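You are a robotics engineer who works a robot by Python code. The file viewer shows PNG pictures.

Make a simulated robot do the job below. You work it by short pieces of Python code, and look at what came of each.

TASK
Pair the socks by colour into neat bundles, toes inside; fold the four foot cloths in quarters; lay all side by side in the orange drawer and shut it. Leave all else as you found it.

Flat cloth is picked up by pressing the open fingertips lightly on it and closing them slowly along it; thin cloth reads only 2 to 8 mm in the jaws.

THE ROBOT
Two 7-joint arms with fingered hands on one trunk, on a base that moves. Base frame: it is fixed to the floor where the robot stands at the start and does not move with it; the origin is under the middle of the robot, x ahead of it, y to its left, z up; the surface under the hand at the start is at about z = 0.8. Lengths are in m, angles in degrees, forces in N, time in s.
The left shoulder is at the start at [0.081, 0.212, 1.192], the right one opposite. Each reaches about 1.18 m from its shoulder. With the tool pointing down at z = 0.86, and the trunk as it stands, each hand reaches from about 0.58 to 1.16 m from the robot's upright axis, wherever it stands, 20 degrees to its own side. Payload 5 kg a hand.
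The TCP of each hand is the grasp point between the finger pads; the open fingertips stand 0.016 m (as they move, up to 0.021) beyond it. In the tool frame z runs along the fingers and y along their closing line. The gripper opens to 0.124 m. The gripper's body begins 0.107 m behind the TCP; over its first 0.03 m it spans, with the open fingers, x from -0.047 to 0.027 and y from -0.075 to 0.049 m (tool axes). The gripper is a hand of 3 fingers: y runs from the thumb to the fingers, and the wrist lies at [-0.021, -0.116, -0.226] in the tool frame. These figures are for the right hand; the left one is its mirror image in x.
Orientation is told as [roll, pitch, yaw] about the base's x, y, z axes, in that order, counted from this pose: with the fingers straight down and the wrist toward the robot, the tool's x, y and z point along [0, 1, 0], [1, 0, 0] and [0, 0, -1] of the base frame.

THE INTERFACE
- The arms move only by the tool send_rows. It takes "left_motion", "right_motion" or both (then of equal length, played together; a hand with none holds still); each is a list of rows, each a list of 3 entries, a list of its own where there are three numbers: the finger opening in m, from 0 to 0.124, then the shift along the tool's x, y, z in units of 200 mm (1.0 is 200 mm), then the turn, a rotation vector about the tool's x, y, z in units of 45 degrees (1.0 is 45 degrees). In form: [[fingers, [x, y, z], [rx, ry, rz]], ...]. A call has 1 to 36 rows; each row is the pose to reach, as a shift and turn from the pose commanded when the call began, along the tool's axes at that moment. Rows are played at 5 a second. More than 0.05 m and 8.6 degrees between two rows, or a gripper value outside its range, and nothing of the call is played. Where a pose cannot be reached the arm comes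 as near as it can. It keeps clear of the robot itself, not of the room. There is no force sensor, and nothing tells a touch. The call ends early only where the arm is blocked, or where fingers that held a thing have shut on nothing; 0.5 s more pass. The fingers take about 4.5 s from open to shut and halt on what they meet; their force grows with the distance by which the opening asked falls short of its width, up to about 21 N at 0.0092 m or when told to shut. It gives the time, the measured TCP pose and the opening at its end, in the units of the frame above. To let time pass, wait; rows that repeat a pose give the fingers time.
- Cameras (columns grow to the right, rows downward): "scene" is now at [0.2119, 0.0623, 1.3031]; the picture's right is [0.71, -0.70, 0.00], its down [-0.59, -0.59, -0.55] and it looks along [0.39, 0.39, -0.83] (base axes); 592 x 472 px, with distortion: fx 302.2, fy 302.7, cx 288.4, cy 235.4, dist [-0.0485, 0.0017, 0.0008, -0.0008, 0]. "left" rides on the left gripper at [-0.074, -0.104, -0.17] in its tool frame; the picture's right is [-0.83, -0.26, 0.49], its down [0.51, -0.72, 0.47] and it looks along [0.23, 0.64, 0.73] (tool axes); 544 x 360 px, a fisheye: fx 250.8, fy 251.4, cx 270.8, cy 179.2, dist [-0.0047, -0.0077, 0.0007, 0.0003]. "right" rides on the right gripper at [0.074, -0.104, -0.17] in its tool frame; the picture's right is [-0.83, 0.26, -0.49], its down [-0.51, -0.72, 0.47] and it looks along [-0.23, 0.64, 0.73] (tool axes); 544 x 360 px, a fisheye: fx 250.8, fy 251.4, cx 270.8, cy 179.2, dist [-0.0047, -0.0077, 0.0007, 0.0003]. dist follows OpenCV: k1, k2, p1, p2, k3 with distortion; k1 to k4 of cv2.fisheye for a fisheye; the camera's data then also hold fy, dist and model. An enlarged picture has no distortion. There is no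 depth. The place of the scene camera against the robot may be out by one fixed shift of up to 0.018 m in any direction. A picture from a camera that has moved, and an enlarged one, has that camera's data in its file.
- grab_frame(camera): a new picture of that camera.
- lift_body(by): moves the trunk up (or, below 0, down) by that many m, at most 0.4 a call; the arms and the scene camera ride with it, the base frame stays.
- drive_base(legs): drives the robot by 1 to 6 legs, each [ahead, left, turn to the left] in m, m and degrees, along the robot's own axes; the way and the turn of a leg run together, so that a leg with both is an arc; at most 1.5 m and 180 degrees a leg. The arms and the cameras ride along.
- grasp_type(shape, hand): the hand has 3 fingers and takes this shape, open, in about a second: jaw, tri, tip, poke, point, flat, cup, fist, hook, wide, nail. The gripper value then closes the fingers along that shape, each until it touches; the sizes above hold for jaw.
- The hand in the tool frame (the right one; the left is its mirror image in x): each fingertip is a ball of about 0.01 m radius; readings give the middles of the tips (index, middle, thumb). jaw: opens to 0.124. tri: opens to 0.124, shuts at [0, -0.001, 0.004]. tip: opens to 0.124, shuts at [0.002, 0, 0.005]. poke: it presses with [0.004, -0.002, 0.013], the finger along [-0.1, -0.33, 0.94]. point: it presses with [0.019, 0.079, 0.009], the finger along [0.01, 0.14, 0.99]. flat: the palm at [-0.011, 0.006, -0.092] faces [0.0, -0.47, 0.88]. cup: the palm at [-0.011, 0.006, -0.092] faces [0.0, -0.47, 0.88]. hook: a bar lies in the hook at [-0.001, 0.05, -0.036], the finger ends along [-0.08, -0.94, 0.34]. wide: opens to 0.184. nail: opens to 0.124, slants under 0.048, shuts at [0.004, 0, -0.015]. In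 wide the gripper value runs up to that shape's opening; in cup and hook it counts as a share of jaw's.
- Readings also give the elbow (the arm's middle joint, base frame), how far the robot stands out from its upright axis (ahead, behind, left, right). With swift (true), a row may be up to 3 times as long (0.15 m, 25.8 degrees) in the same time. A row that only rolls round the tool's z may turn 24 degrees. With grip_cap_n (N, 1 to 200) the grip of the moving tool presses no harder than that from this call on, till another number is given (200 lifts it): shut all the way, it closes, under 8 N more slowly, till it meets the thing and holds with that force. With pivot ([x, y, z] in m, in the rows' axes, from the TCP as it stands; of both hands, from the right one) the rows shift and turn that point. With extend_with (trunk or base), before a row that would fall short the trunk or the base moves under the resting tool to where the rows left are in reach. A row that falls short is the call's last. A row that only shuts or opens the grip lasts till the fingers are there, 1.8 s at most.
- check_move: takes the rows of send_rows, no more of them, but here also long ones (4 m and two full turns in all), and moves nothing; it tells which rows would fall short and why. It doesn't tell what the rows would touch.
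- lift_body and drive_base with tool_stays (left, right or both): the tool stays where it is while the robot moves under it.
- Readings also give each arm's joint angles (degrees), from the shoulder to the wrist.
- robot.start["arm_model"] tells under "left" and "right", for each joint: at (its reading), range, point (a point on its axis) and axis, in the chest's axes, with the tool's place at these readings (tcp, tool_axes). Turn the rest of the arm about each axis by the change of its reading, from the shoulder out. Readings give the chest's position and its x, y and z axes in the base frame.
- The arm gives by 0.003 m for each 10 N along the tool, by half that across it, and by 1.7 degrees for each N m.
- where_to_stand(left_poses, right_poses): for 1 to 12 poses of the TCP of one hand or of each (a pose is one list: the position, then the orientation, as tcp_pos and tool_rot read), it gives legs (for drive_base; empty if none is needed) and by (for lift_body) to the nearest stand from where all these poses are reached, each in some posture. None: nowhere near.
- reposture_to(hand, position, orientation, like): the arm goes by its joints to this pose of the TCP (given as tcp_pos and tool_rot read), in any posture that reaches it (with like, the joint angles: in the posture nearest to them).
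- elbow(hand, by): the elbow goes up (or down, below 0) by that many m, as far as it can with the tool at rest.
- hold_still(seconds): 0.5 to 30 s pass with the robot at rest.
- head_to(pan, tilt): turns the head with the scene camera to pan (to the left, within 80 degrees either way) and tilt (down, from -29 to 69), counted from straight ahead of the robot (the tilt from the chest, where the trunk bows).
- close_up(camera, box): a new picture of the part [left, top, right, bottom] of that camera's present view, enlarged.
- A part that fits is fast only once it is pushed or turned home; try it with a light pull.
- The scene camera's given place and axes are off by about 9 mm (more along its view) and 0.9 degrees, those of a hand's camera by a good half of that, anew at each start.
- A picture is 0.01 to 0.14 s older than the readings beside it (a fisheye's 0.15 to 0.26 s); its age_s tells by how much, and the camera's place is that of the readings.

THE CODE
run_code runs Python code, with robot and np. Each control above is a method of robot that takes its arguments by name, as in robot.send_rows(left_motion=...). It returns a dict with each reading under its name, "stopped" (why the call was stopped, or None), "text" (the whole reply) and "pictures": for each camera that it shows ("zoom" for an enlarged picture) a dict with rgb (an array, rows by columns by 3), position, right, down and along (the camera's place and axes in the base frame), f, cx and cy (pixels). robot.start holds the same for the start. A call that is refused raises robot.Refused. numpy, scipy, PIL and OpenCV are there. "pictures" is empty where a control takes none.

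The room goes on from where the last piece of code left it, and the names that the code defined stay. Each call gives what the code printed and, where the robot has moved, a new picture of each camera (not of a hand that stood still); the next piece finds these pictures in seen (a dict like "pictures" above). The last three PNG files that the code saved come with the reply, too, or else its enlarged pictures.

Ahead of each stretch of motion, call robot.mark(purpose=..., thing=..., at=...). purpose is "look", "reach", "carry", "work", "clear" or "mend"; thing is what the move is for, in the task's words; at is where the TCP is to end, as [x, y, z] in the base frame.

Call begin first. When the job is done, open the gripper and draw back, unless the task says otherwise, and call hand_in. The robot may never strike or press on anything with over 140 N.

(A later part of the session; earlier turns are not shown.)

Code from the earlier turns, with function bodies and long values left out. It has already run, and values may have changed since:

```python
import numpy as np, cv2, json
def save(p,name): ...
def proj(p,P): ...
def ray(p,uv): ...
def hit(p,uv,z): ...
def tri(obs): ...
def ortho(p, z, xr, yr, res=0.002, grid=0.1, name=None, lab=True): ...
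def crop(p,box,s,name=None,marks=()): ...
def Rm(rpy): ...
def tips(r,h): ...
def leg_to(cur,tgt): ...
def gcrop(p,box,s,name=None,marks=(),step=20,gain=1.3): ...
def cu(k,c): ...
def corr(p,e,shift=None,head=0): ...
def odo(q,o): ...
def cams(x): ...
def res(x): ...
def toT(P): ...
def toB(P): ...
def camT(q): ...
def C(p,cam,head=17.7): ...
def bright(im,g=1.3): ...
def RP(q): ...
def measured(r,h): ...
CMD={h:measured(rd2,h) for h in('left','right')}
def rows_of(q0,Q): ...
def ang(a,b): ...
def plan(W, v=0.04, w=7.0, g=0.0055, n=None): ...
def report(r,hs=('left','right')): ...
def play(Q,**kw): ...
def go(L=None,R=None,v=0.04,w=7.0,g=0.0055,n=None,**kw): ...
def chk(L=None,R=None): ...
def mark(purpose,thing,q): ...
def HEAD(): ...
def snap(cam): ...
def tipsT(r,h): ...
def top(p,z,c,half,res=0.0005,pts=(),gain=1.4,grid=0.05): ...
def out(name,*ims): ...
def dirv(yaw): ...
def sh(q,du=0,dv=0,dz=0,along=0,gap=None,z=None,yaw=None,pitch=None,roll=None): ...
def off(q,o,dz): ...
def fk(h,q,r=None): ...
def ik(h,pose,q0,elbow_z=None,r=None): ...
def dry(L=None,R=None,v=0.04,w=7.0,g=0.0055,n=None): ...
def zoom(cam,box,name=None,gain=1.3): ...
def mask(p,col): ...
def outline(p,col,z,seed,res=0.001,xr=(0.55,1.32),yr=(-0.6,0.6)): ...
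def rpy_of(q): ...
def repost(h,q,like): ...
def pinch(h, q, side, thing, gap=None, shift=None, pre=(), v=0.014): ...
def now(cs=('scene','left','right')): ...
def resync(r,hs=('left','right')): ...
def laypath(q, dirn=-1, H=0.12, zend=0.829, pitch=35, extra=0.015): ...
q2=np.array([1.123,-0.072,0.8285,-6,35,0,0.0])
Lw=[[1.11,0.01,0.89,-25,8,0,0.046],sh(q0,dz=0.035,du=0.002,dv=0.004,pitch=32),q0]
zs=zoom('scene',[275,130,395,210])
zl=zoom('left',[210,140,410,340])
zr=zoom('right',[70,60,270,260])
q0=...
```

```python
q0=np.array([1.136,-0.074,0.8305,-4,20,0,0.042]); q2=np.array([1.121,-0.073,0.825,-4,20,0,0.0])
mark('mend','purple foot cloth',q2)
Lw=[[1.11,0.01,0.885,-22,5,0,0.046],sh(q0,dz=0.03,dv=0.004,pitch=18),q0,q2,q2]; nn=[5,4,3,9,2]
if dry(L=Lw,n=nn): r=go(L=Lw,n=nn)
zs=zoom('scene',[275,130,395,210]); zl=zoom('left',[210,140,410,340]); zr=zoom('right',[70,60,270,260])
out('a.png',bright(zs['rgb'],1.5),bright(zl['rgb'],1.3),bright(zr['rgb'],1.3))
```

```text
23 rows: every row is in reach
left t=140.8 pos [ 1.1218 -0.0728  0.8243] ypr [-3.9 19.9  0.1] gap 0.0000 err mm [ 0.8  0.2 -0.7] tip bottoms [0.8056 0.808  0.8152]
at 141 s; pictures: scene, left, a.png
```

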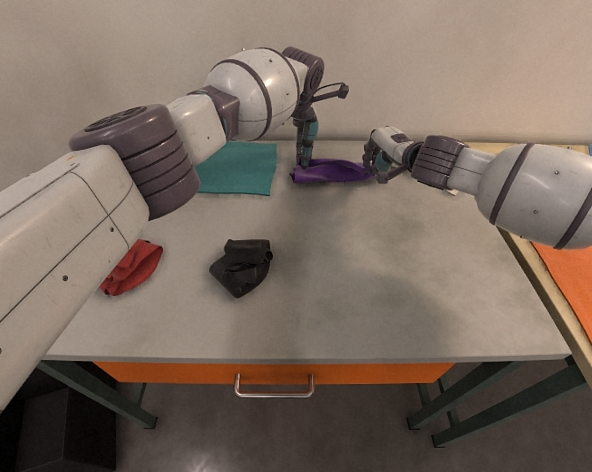

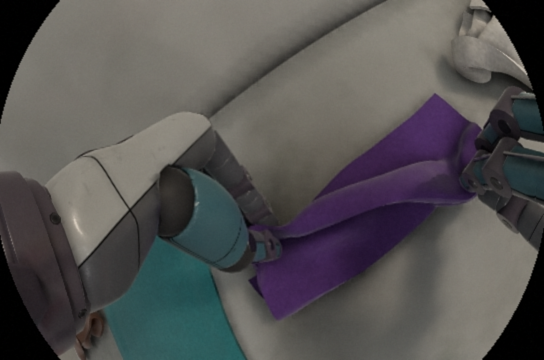

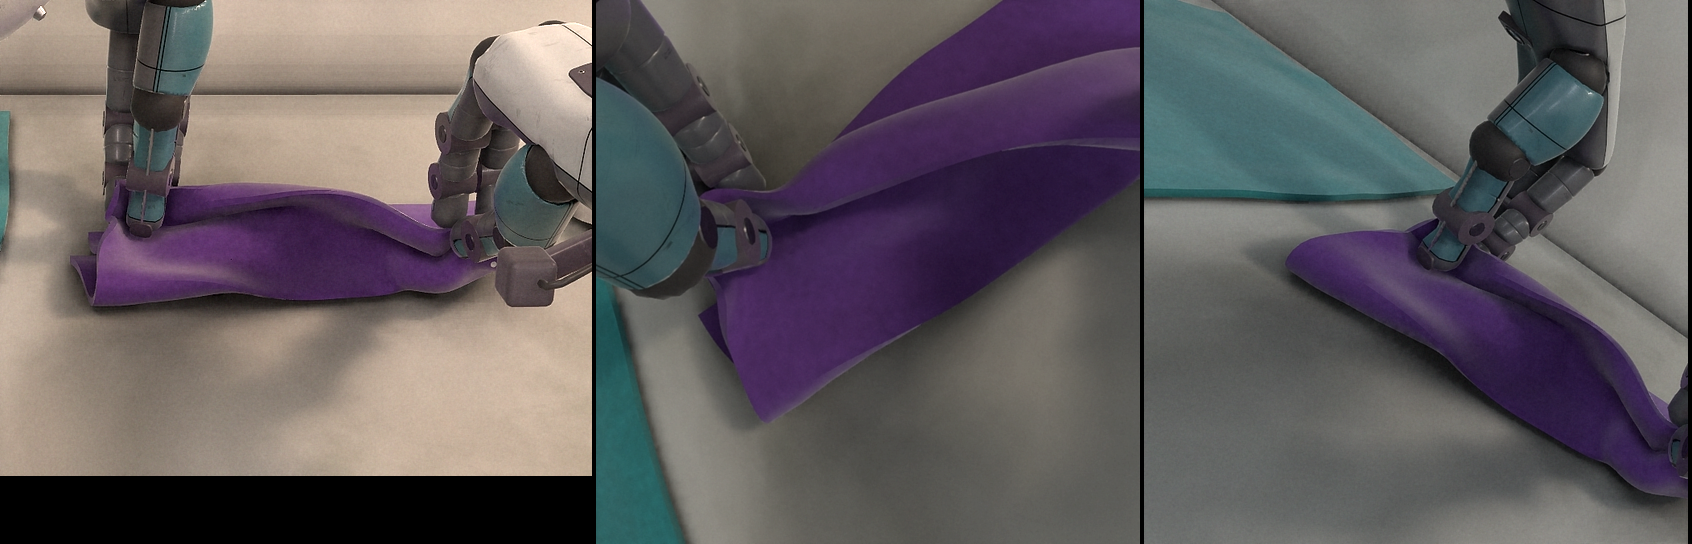

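```python
cl,cr=CMD['left'].copy(),CMD['right'].copy()
l2=np.array([1.15,-0.052,0.945,-6,-5,0,0]); r2=np.array([1.15,-0.238,0.945,8,-5,0,0])
Lw=[[1.112,-0.07,0.86,-4,14,0,0],[1.12,-0.06,0.915,-5,3,0,0],l2]; Rw=[[1.06,-0.24,0.875,10,-22,0,0],[1.105,-0.239,0.92,9,-11,0,0],r2]
mark('mend','purple foot cloth',l2)
if dry(Lw,Rw,v=0.018): r=go(Lw,Rw,v=0.018,grip_cap_n=10)
zs=zoom('scene',[250,70,410,200]); zl=zoom('left',[230,70,500,330]); zr=zoom('right',[50,70,320,330])
out('a.png',bright(zs['rgb']),bright(zl['rgb'],1.3),bright(zr['rgb'],1.3))
```

```text
9 rows: every row is in reach
left t=143.6 pos [ 1.1504 -0.0512  0.9442] ypr [-5.9 -4.9  0.1] gap 0.0000 err mm [ 0.4  0.8 -0.8] tip bottoms [0.9284 0.9284 0.9278]
right t=143.6 pos [ 1.1516 -0.2365  0.9444] ypr [ 7.9 -4.9  0. ] gap 0.0007 err mm [ 1.6  1.5 -0.6] tip bottoms [0.9306 0.931  0.9315]
at 144 s; pictures: scene, right, left, a.png
```

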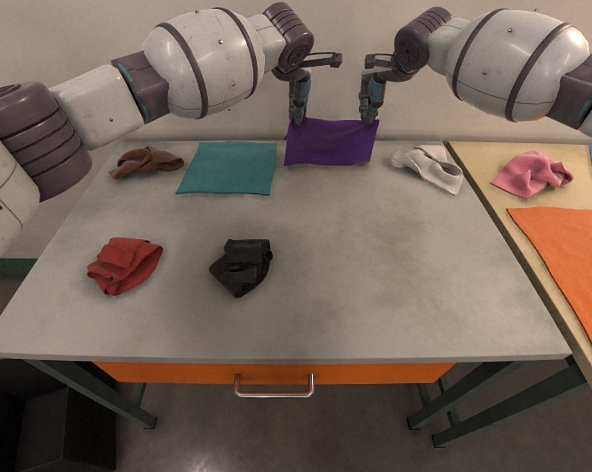

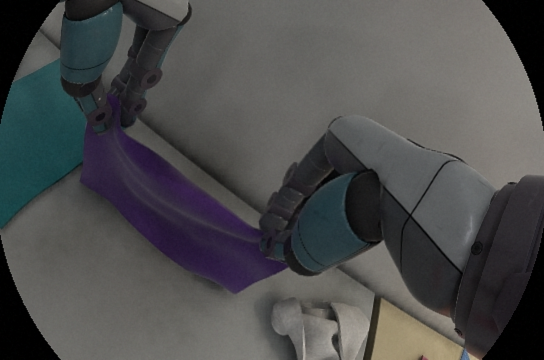

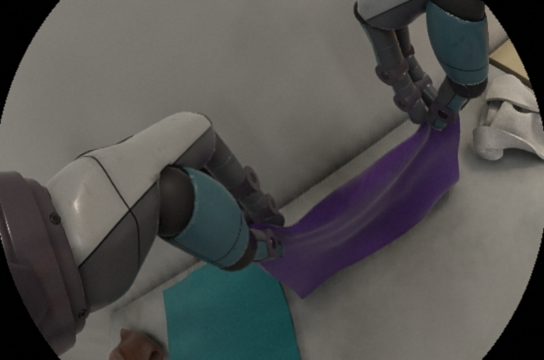

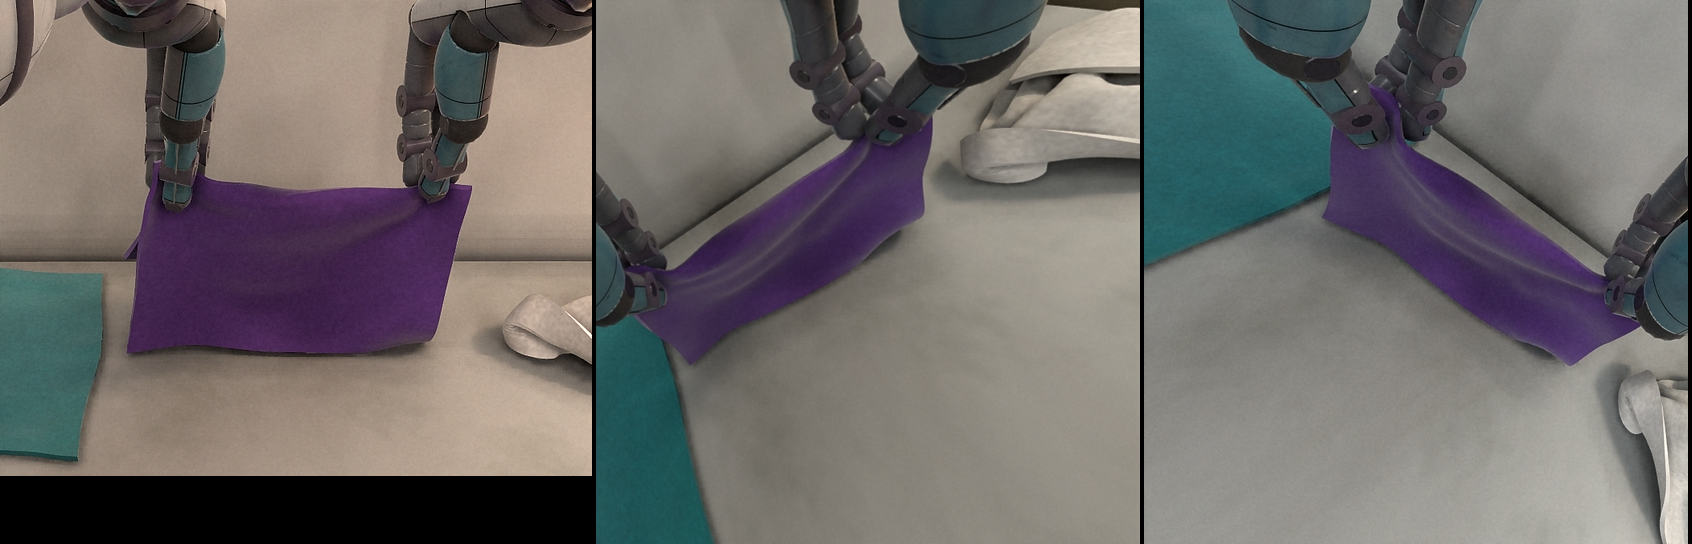

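```python
print('near L',tri([(zs,(128,352)),(zl,(97,364)),(zr,(178,217))]))
print('near R',tri([(zs,(432,341)),(zl,(327,215)),(zr,(429,365))]))
print('top R',tri([(zs,(471,186)),(zl,(336,122))]))
print('top L',tri([(zs,(157,162)),(zr,(226,88))]))
for u in(1.15,1.17,1.19):
    d=ray(zs,(124,257)); print(zs['position']+d*(u-zs['position'][0])/d[0])
z2=zoom('scene',[275,105,325,175]); z3=zoom('scene',[345,105,395,175]); out('a.png',bright(z2['rgb'],1.7),bright(z3['rgb'],1.7))
```

```text
near L (array([ 1.1269, -0.0142,  0.8069]), [array([ 0.4, -0.2]), array([-2.6, -2.7]), array([-2.7,  3.7])])
near R (array([ 1.1367, -0.2646,  0.8088]), [array([ 3.8, -1.2]), array([-5.3, -1.4]), array([-3. ,  2.8])])
top R (array([ 1.132 , -0.2574,  0.9371]), [array([-8.4,  6.2]), array([  9. , -11.4])])
top L (array([ 1.1573, -0.0368,  0.9495]), [array([-0.2, -0.3]), array([0.1, 0.4])])
[ 1.15   -0.0118  0.8777]
[ 1.17   -0.0117  0.8662]
[ 1.19   -0.0115  0.8547]
at 145 s; pictures: a.png
```

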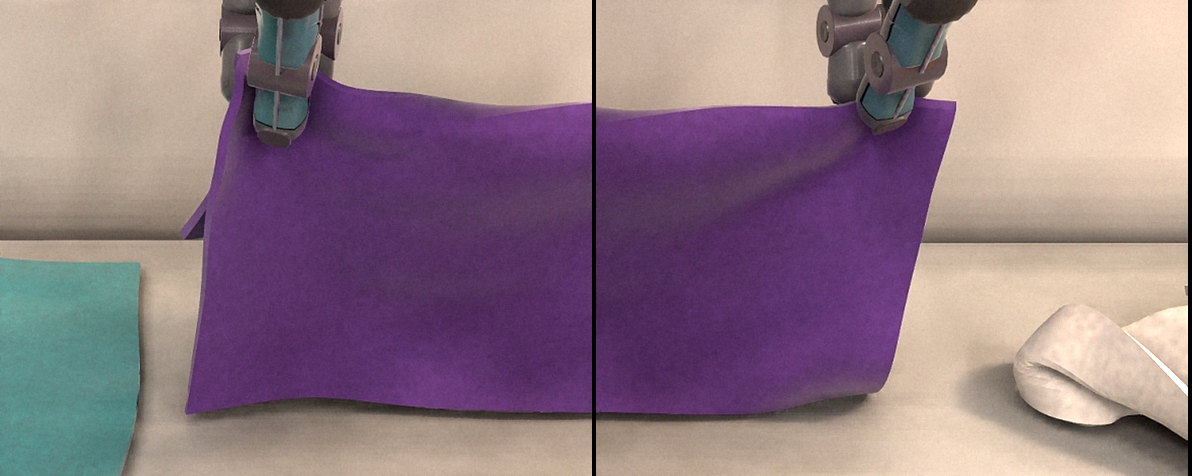

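```python
P=[(-0.05,0.925,-7),(-0.064,0.897,-10),(-0.09,0.864,-16),(-0.116,0.839,-22)]
Lw=[sh(l2,du=a,z=z,pitch=p) for a,z,p in P]; Rw=[sh(r2,du=a+0.003,z=z,pitch=p) for a,z,p in P]
mark('work','purple foot cloth',Lw[-1])
if dry(Lw,Rw,v=0.015,w=5): r=go(Lw,Rw,v=0.015,w=5)
zs=zoom('scene',[260,120,400,230]); zl=zoom('left',[230,70,500,330]); zr=zoom('right',[50,70,320,330])
out('a.png',bright(zs['rgb']),bright(zl['rgb'],1.3),bright(zr['rgb'],1.3))
```

```text
11 rows: every row is in reach
left t=147.9 pos [ 1.0341 -0.0523  0.8386] ypr [ -6.  -21.9  -0.2] gap 0.0000 err mm [ 0.1 -0.3 -0.4] tip bottoms [0.8253 0.825  0.8187]
right t=147.9 pos [ 1.0385 -0.236   0.8383] ypr [  7.9 -21.7   0.1] gap 0.0007 err mm [ 1.5  2.  -0.7] tip bottoms [0.8276 0.827  0.8234]
at 148 s; pictures: scene, right, left, a.png
```

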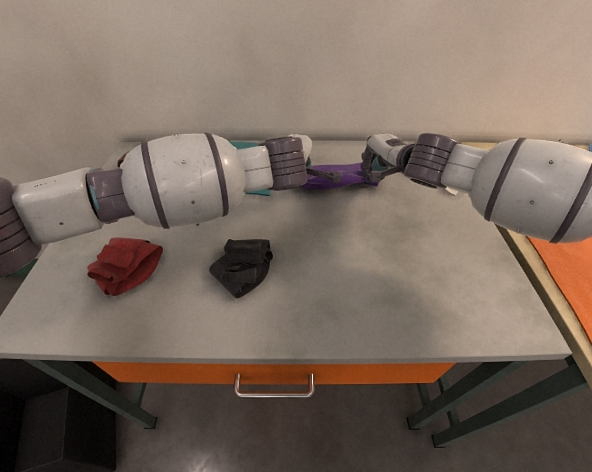

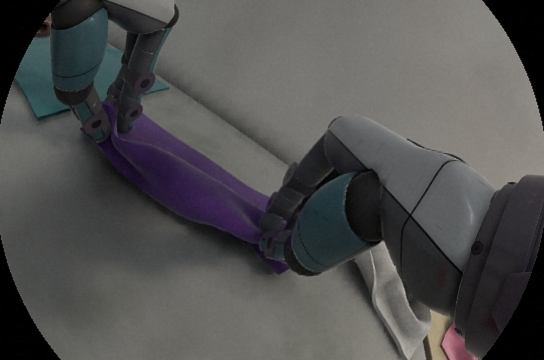

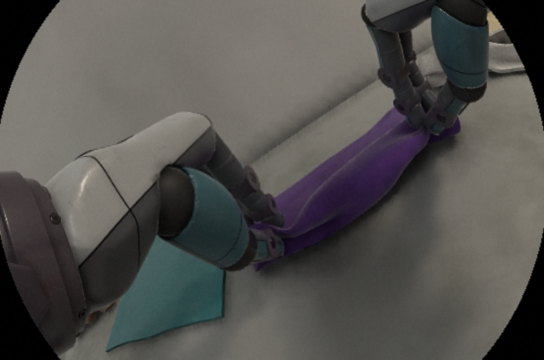

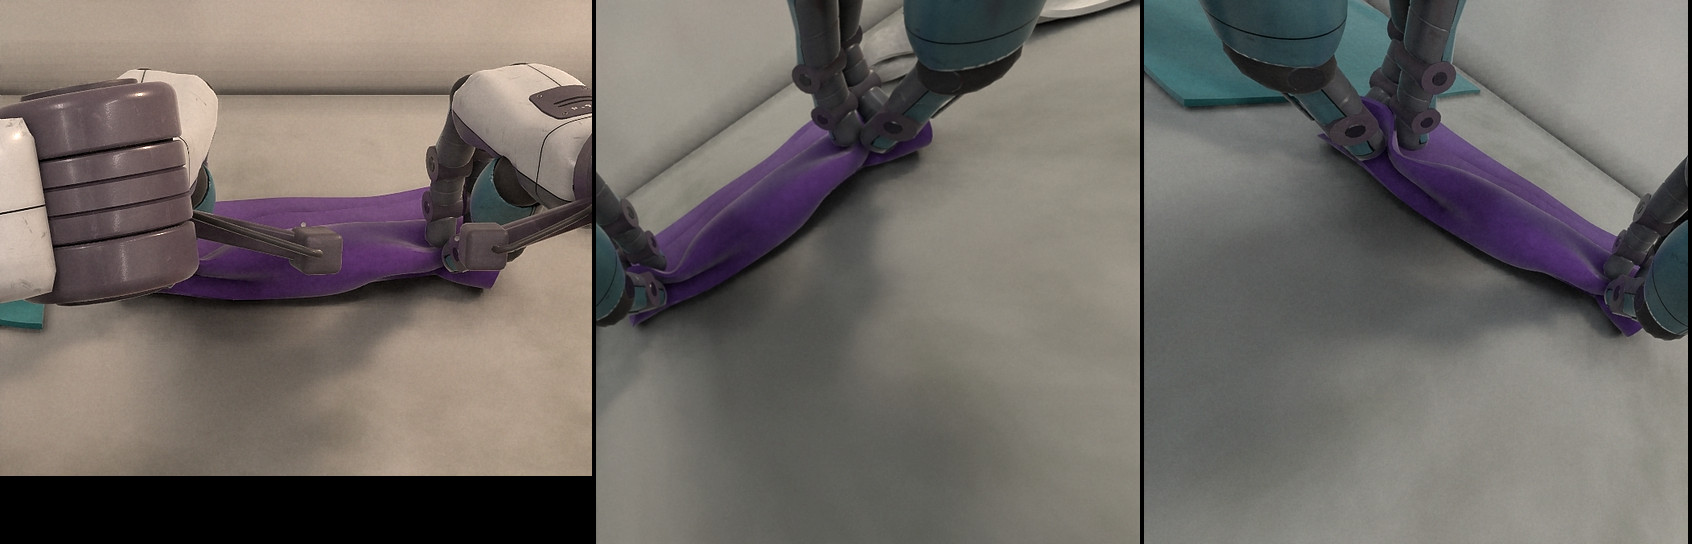

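```python
cl,cr=CMD['left'].copy(),CMD['right'].copy()
a=sh(cl,du=-0.016,dz=0.002,gap=0.04,pitch=-14); b=sh(cr,du=-0.016,dz=0.002,gap=0.04,pitch=-14)
Lw=[a,sh(a,dz=0.035,du=-0.008,gap=0.046),[1.04,0.07,0.90,-25,-5,0,0.05]]; Rw=[b,sh(b,dz=0.035,du=-0.008,gap=0.046),[1.03,-0.28,0.905,20,-5,0,0.05]]
mark('clear','purple foot cloth',Lw[-1])
if dry(Lw,Rw,v=[0.02,0.02,0.035]): r=go(Lw,Rw,v=[0.02,0.02,0.035],grip_cap_n=200)
zs=zoom('scene',[270,130,400,220]); zl=zoom('left',[250,50,480,280]); zr=zoom('right',[70,50,320,300])
out('a.png',bright(zs['rgb'],1.5),bright(zl['rgb'],1.3),bright(zr['rgb'],1.3))
out('b.png',top(zs,0.808,(1.08,-0.14),(0.1,0.16),0.0005,gain=1.5),top(zr,0.808,(1.08,-0.14),(0.1,0.16),0.0005,gain=1.3))
```

```text
15 rows: every row is in reach
left t=151.6 pos [1.0415 0.0703 0.9   ] ypr [-25.   -5.2   0.1] gap 0.0494 err mm [1.5 0.3 0. ] tip bottoms [0.8883 0.8877 0.884 ]
right t=151.6 pos [ 1.0316 -0.2783  0.9046] ypr [20.1 -5.1 -0.1] gap 0.0485 err mm [ 1.6  1.7 -0.4] tip bottoms [0.8923 0.8928 0.8887]
at 152 s; pictures: scene, right, left, a.png, b.png
```

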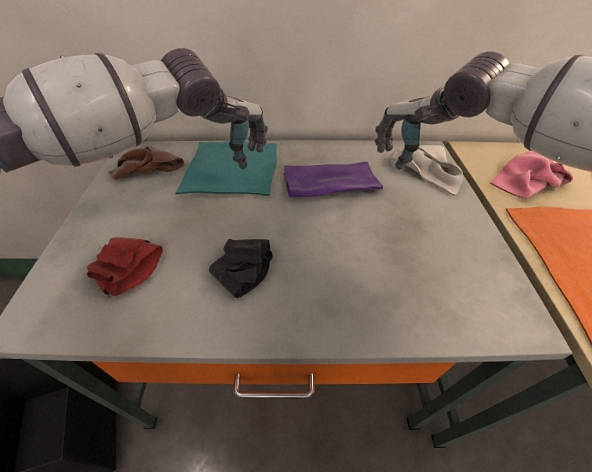

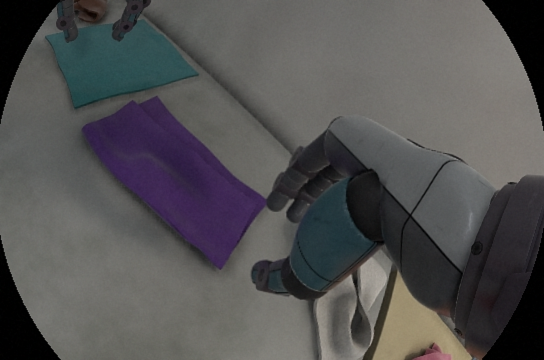

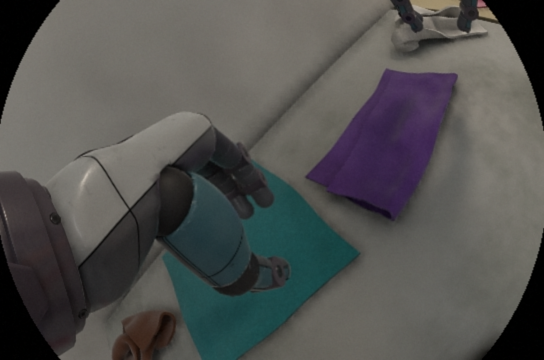

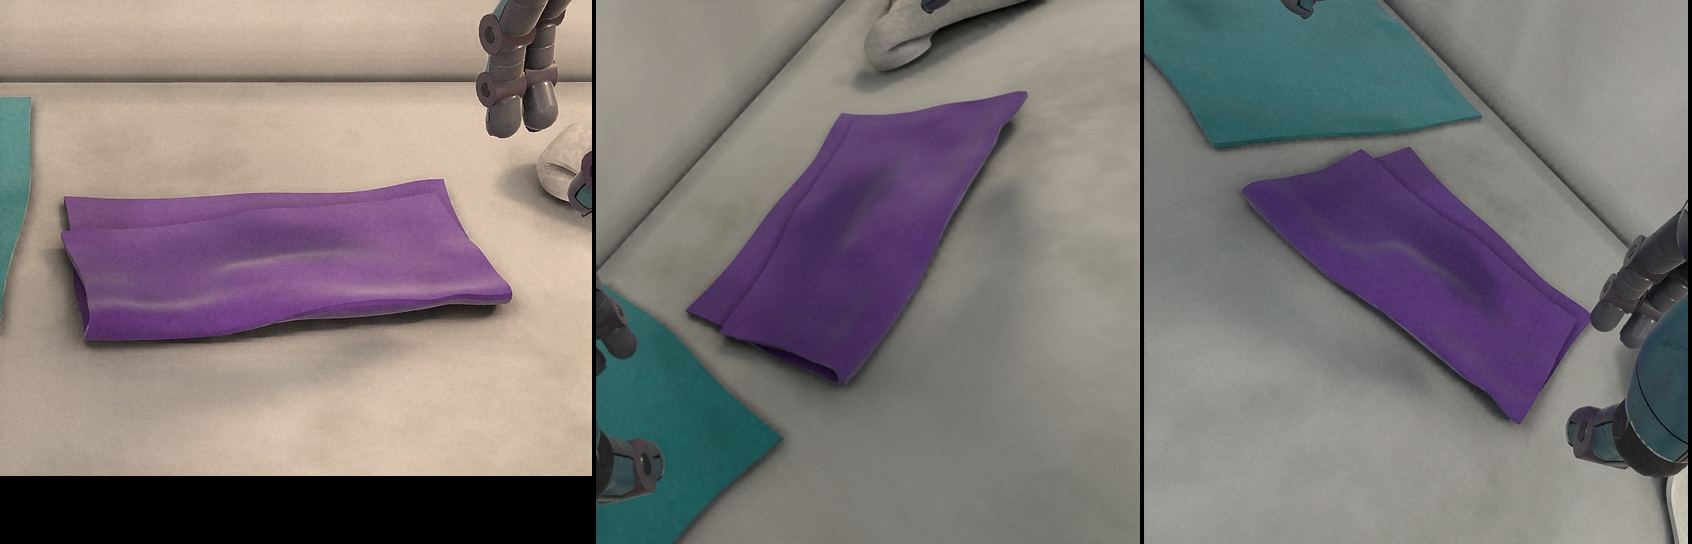

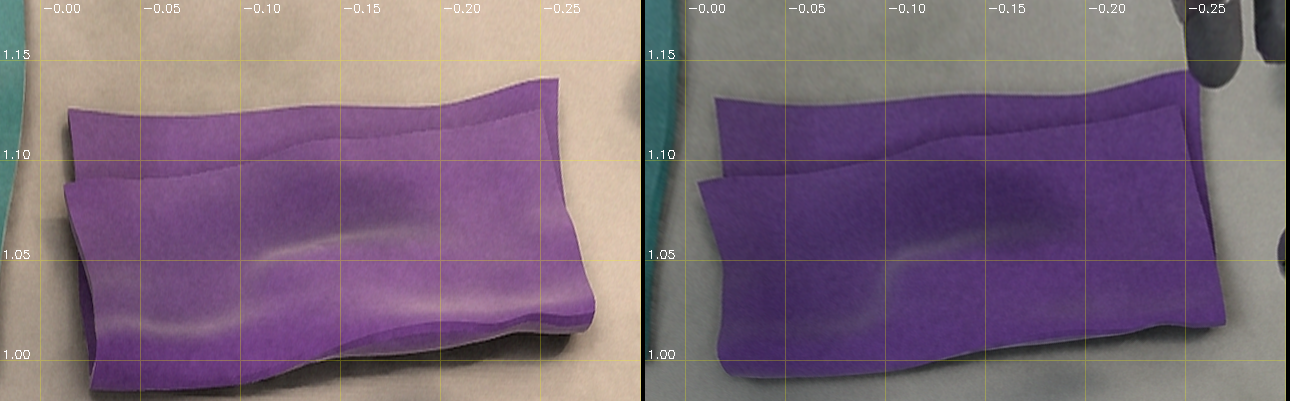

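```python
l0=np.array([1.045,-0.042,0.8235,-6,0,0,0.03]); r0=np.array([1.08,-0.225,0.8235,10,0,0,0.03])
l1=sh(l0,du=0.042,dv=-0.003); r1=sh(r0,du=0.021,dv=-0.004)
mark('work','purple foot cloth',l1)
Lw=[sh(l0,dz=0.03,dv=0.008),l0]; Rw=[sh(r0,dz=0.03,dv=-0.004),r0]
Q=plan({'left':Lw+[l1],'right':Rw+[r1]},n=[4,3,6]); r=play(Q)
zs=zoom('scene',[270,130,400,220]); zl=zoom('left',[230,70,500,330]); zr=zoom('right',[50,70,320,330])
out('a.png',bright(zs['rgb'],1.5),bright(zl['rgb'],1.3),bright(zr['rgb'],1.3))
out('b.png',top(zs,0.808,(1.08,-0.14),(0.1,0.16),0.0005,gain=1.5),top(zr,0.808,(1.08,-0.14),(0.1,0.16),0.0005,gain=1.3))
```

```text
left t=154.7 pos [ 1.0869 -0.0447  0.8245] ypr [-5.9  0.2  0.1] gap 0.0305 err mm [-0.1  0.3  1. ] tip bottoms [0.8093 0.8093 0.8109]
right t=154.7 pos [ 1.1022 -0.2269  0.8253] ypr [10.2 -0.2  0. ] gap 0.0314 err mm [1.2 2.1 1.8] tip bottoms [0.8102 0.8106 0.8112]
at 155 s; pictures: scene, right, left, a.png, b.png
```

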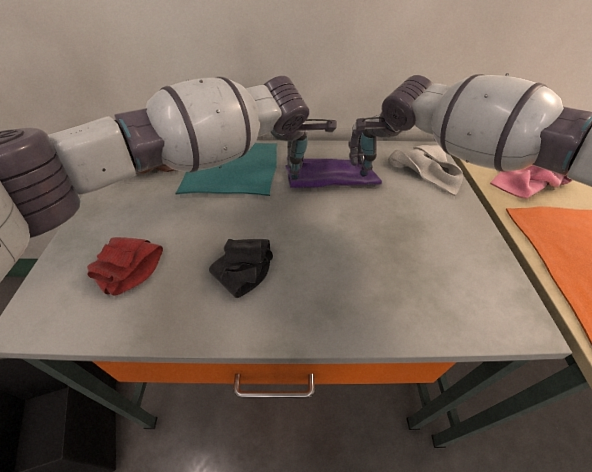

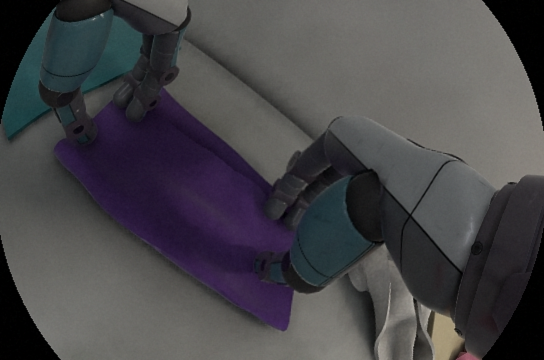

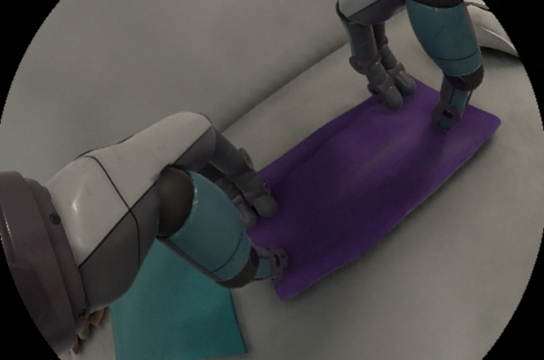

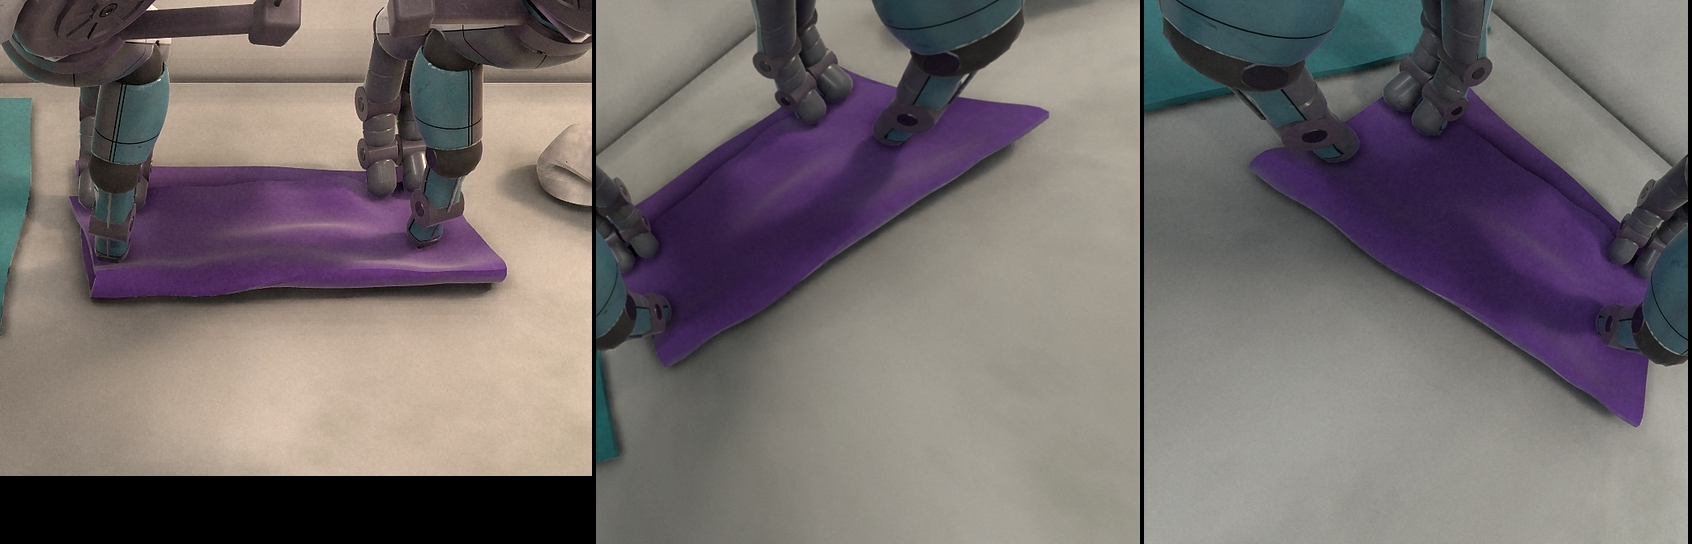

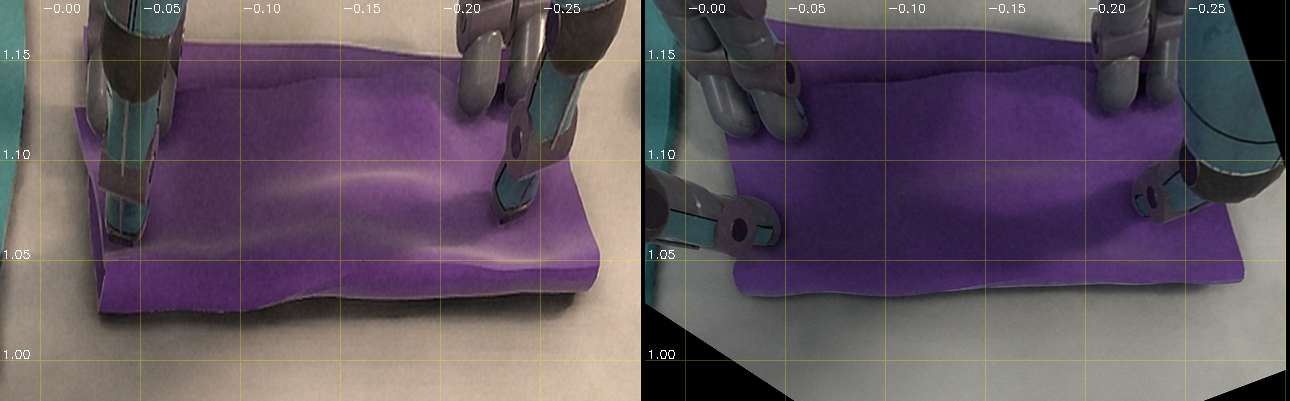

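```python
c=CMD['left']
a=np.array([1.036,-0.048,0.8335,-6,-15,0,0.03]); b=sh(a,du=0.052,dz=-0.001)
mark('mend','purple foot cloth',b)
r=go(L=[sh(c,dz=0.02,du=-0.004,pitch=-4),sh(a,dz=0.018,du=0.004),a,b],n=[1.5,2.5,2,7])
zs=zoom('scene',[270,130,400,220]); zr=zoom('right',[30,70,250,290])
out('a.png',bright(zs['rgb'],1.5),bright(zr['rgb'],1.3))
out('b.png',top(zs,0.808,(1.08,-0.14),(0.11,0.16),0.0005,gain=1.5),top(zr,0.808,(1.08,-0.14),(0.11,0.16),0.0005,gain=1.3))
```

```text
left t=157.8 pos [ 1.0888 -0.0483  0.8323] ypr [ -5.8 -14.8   0. ] gap 0.0310 err mm [ 0.8 -0.3 -0.2] tip bottoms [0.8238 0.8241 0.8121]
at 158 s; pictures: scene, left, a.png, b.png
```

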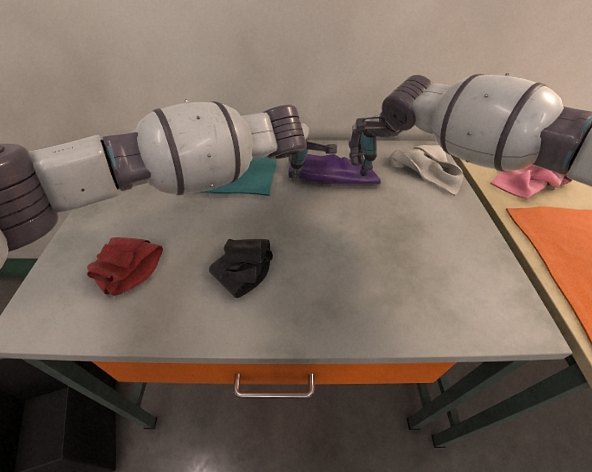

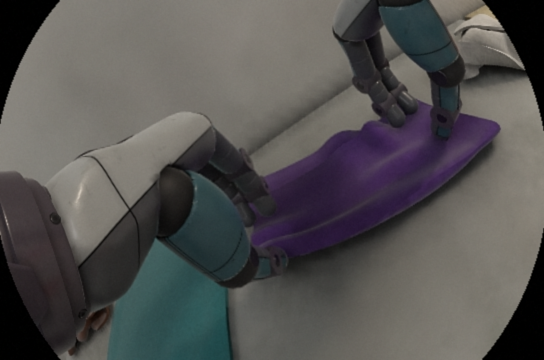

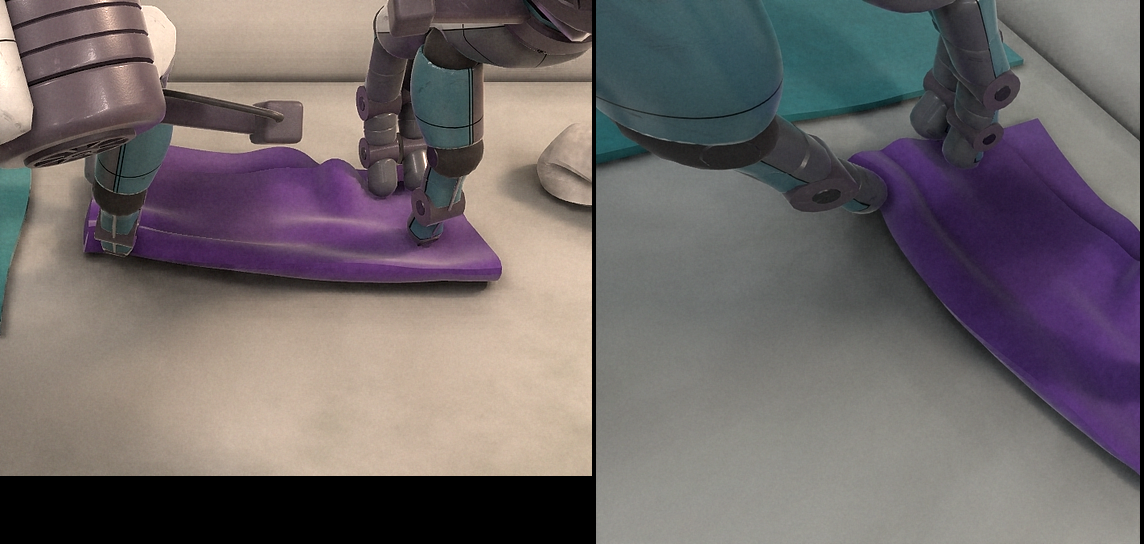

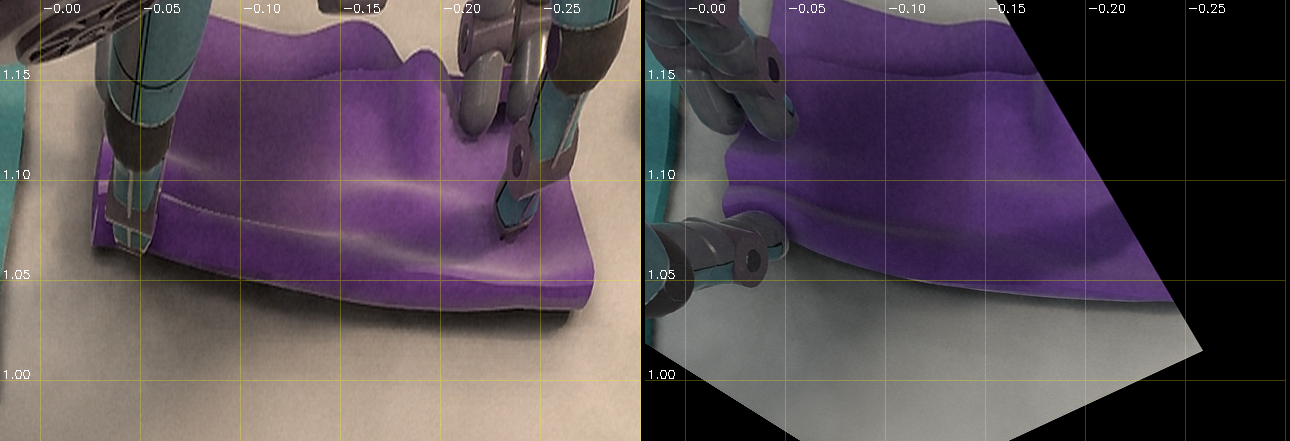

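```python
cl,cr=CMD['left'].copy(),CMD['right'].copy()
Lw=[sh(cl,du=-0.004,dz=0.012,gap=0.036),[1.078,-0.052,0.86,-8,-12,0,0.046]]; Rw=[sh(cr,dz=0.02,du=-0.003,gap=0.036),[1.05,-0.24,0.86,6,-12,0,0.046]]
mark('mend','purple foot cloth',Lw[-1])
r=go(Lw,Rw,v=0.02)
zs=zoom('scene',[270,130,400,220]); zl=zoom('left',[230,70,500,330]); zr=zoom('right',[50,70,320,330])
out('a.png',bright(zs['rgb'],1.5),bright(zl['rgb'],1.3),bright(zr['rgb'],1.3))
out('b.png',top(zl,0.81,(1.1,-0.14),(0.11,0.16),0.0005,gain=1.5),top(zr,0.81,(1.1,-0.14),(0.11,0.16),0.0005,gain=1.3))
```

```text
left t=159.9 pos [ 1.0777 -0.0523  0.8593] ypr [ -8.2 -11.9  -0. ] gap 0.0449 err mm [-0.3 -0.3 -0.7] tip bottoms [0.852  0.8514 0.8388]
right t=159.9 pos [ 1.0505 -0.2393  0.8599] ypr [  5.9 -11.9  -0.1] gap 0.0451 err mm [ 0.5  0.7 -0.1] tip bottoms [0.8518 0.8516 0.8384]
at 160 s; pictures: scene, right, left, a.png, b.png
```

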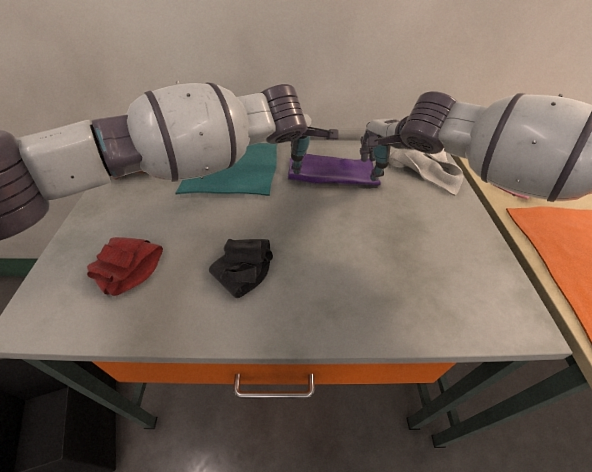

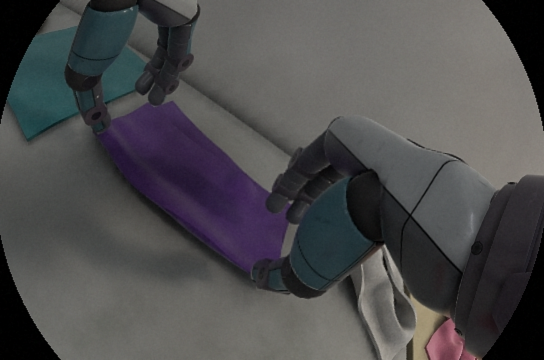

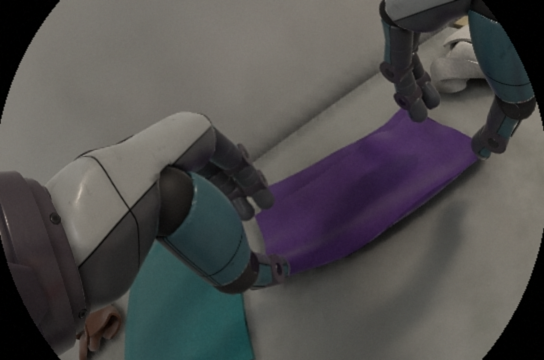

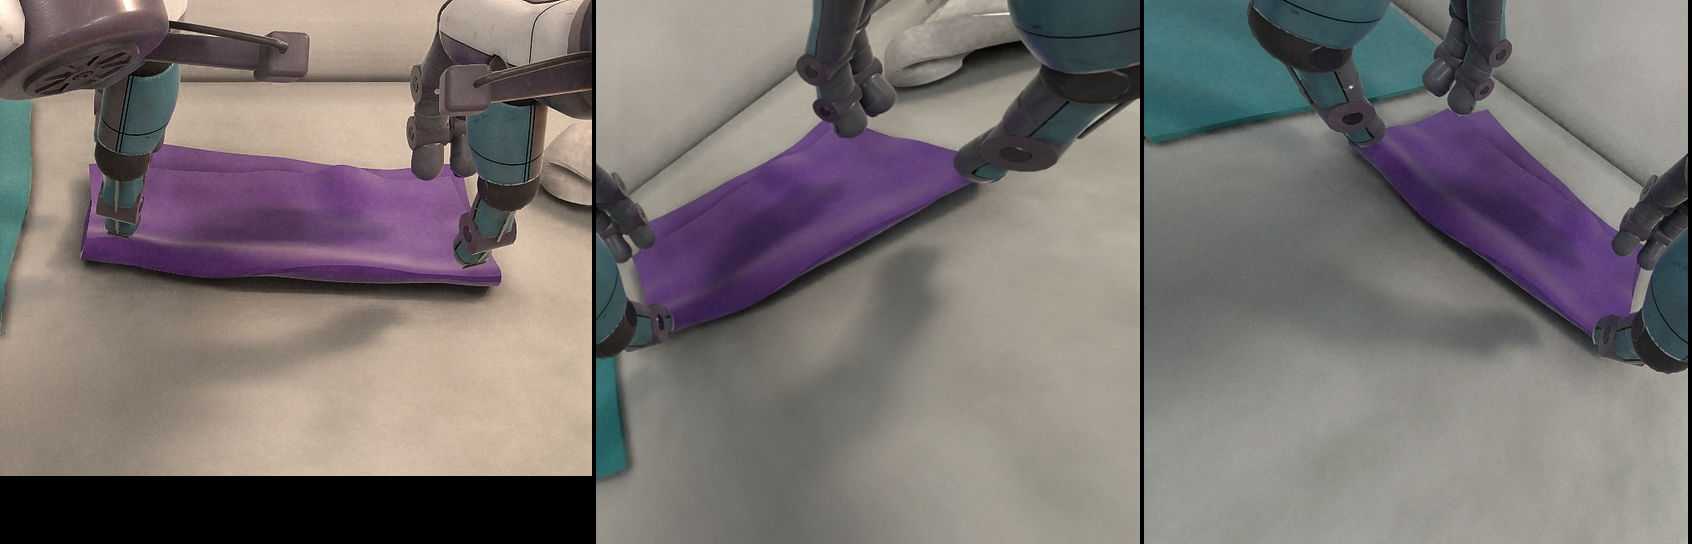

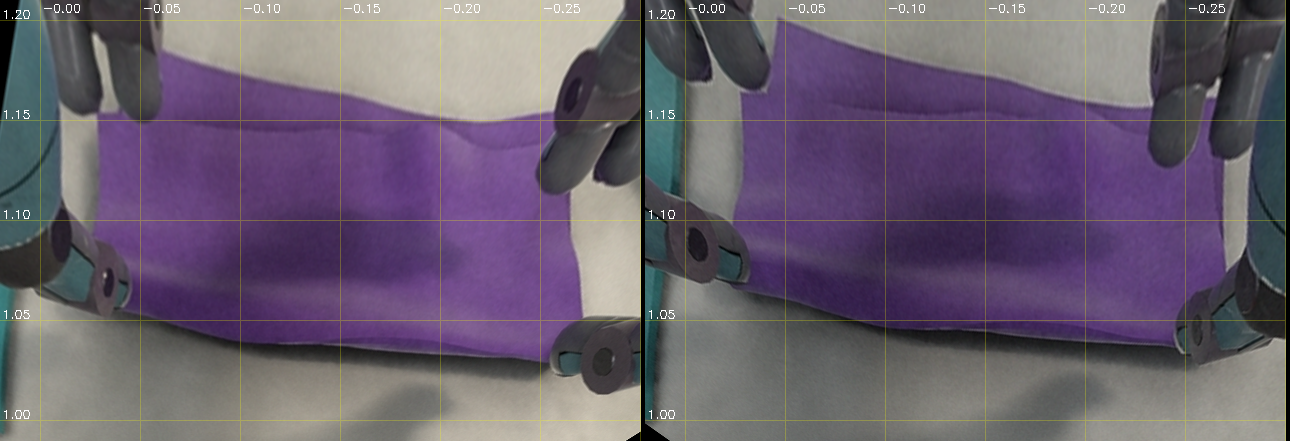

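```python
l0=np.array([1.078,-0.058,0.8212,-9,-4,0,0.042]); r0=np.array([1.047,-0.238,0.8212,2,-4,0,0.042])
l1=sh(l0,along=0.013,gap=0,dz=0.0015); r1=sh(r0,along=0.013,gap=0,dz=0.0015)
mark('mend','purple foot cloth',l1)
r=go(L=[sh(l0,dz=0.01,du=-0.002),l0,l1,l1],R=[sh(r0,dz=0.01,du=-0.002),r0,r1,r1],n=[2,2,9,2])
zs=zoom('scene',[270,130,400,220]); zl=zoom('left',[230,70,500,330]); zr=zoom('right',[50,70,320,330])
out('a.png',bright(zs['rgb'],1.5),bright(zl['rgb'],1.3),bright(zr['rgb'],1.3))
```

```text
left t=163.7 pos [ 1.0898 -0.0607  0.8252] ypr [-9.  -4.2 -0.2] gap 0.0101 err mm [-1.  -0.7  2.5] tip bottoms [0.8122 0.813  0.8135]
right t=163.7 pos [ 1.0593 -0.2368  0.8244] ypr [ 2.  -4.1  0.1] gap 0.0041 err mm [-0.7  0.8  1.7] tip bottoms [0.8103 0.8116 0.8107]
at 164 s; pictures: scene, right, left, a.png
```

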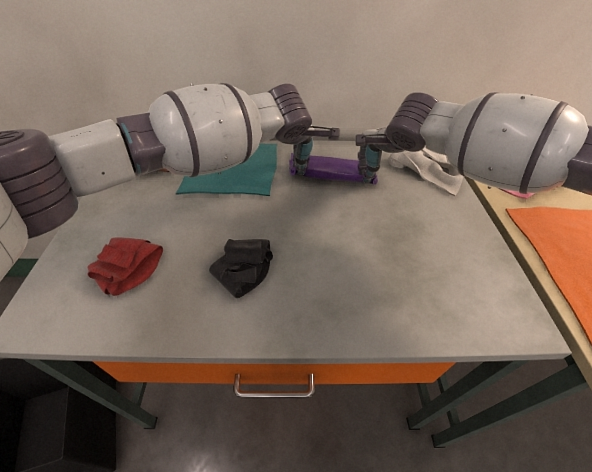

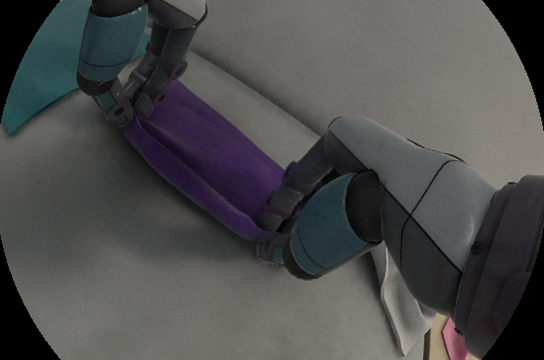

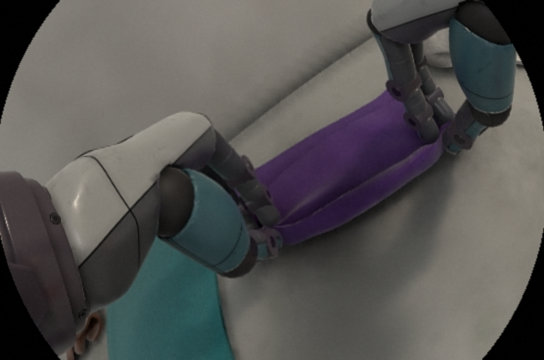

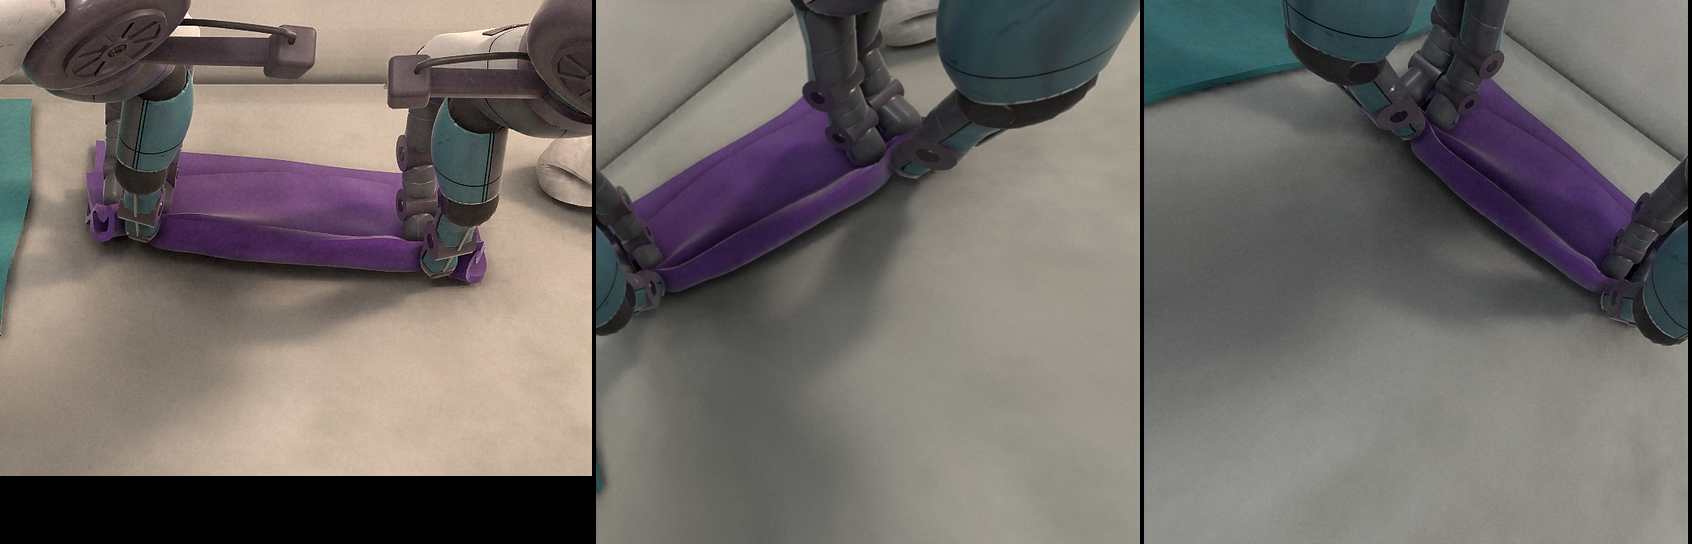

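```python
Lw=[sh(l1,du=0.012,z=0.862),sh(l1,du=0.052,z=0.888,dv=-0.005),sh(l1,du=0.058,z=0.868,dv=-0.006),sh(l1,du=0.042,z=0.836,dv=-0.004,pitch=-8)]
Rw=[sh(r1,du=0.01,z=0.862),sh(r1,du=0.04,z=0.892,dv=-0.005),sh(r1,du=0.042,z=0.870,dv=-0.006),sh(r1,du=0.020,z=0.836,dv=-0.004,pitch=-8)]
mark('mend','purple foot cloth',Lw[-1])
if dry(Lw,Rw,v=0.014): r=go(Lw,Rw,v=0.014,grip_cap_n=12)
zs=zoom('scene',[270,120,400,210]); zl=zoom('left',[230,70,500,330]); zr=zoom('right',[50,70,320,330])
out('a.png',bright(zs['rgb'],1.5),bright(zl['rgb'],1.3),bright(zr['rgb'],1.3))
```

```text
11 rows: every row is in reach
left t=166.3 pos [ 1.1323 -0.0656  0.8381] ypr [-9.1 -8.2 -0.1] gap 0.0046 err mm [-0.6 -1.5  2.1] tip bottoms [0.8258 0.8254 0.8238]
right t=166.3 pos [ 1.0801 -0.2407  0.8369] ypr [ 1.9 -8.1  0. ] gap 0.0019 err mm [0.1 0.9 0.9] tip bottoms [0.8233 0.8248 0.8224]
at 166 s; pictures: scene, right, left, a.png
```

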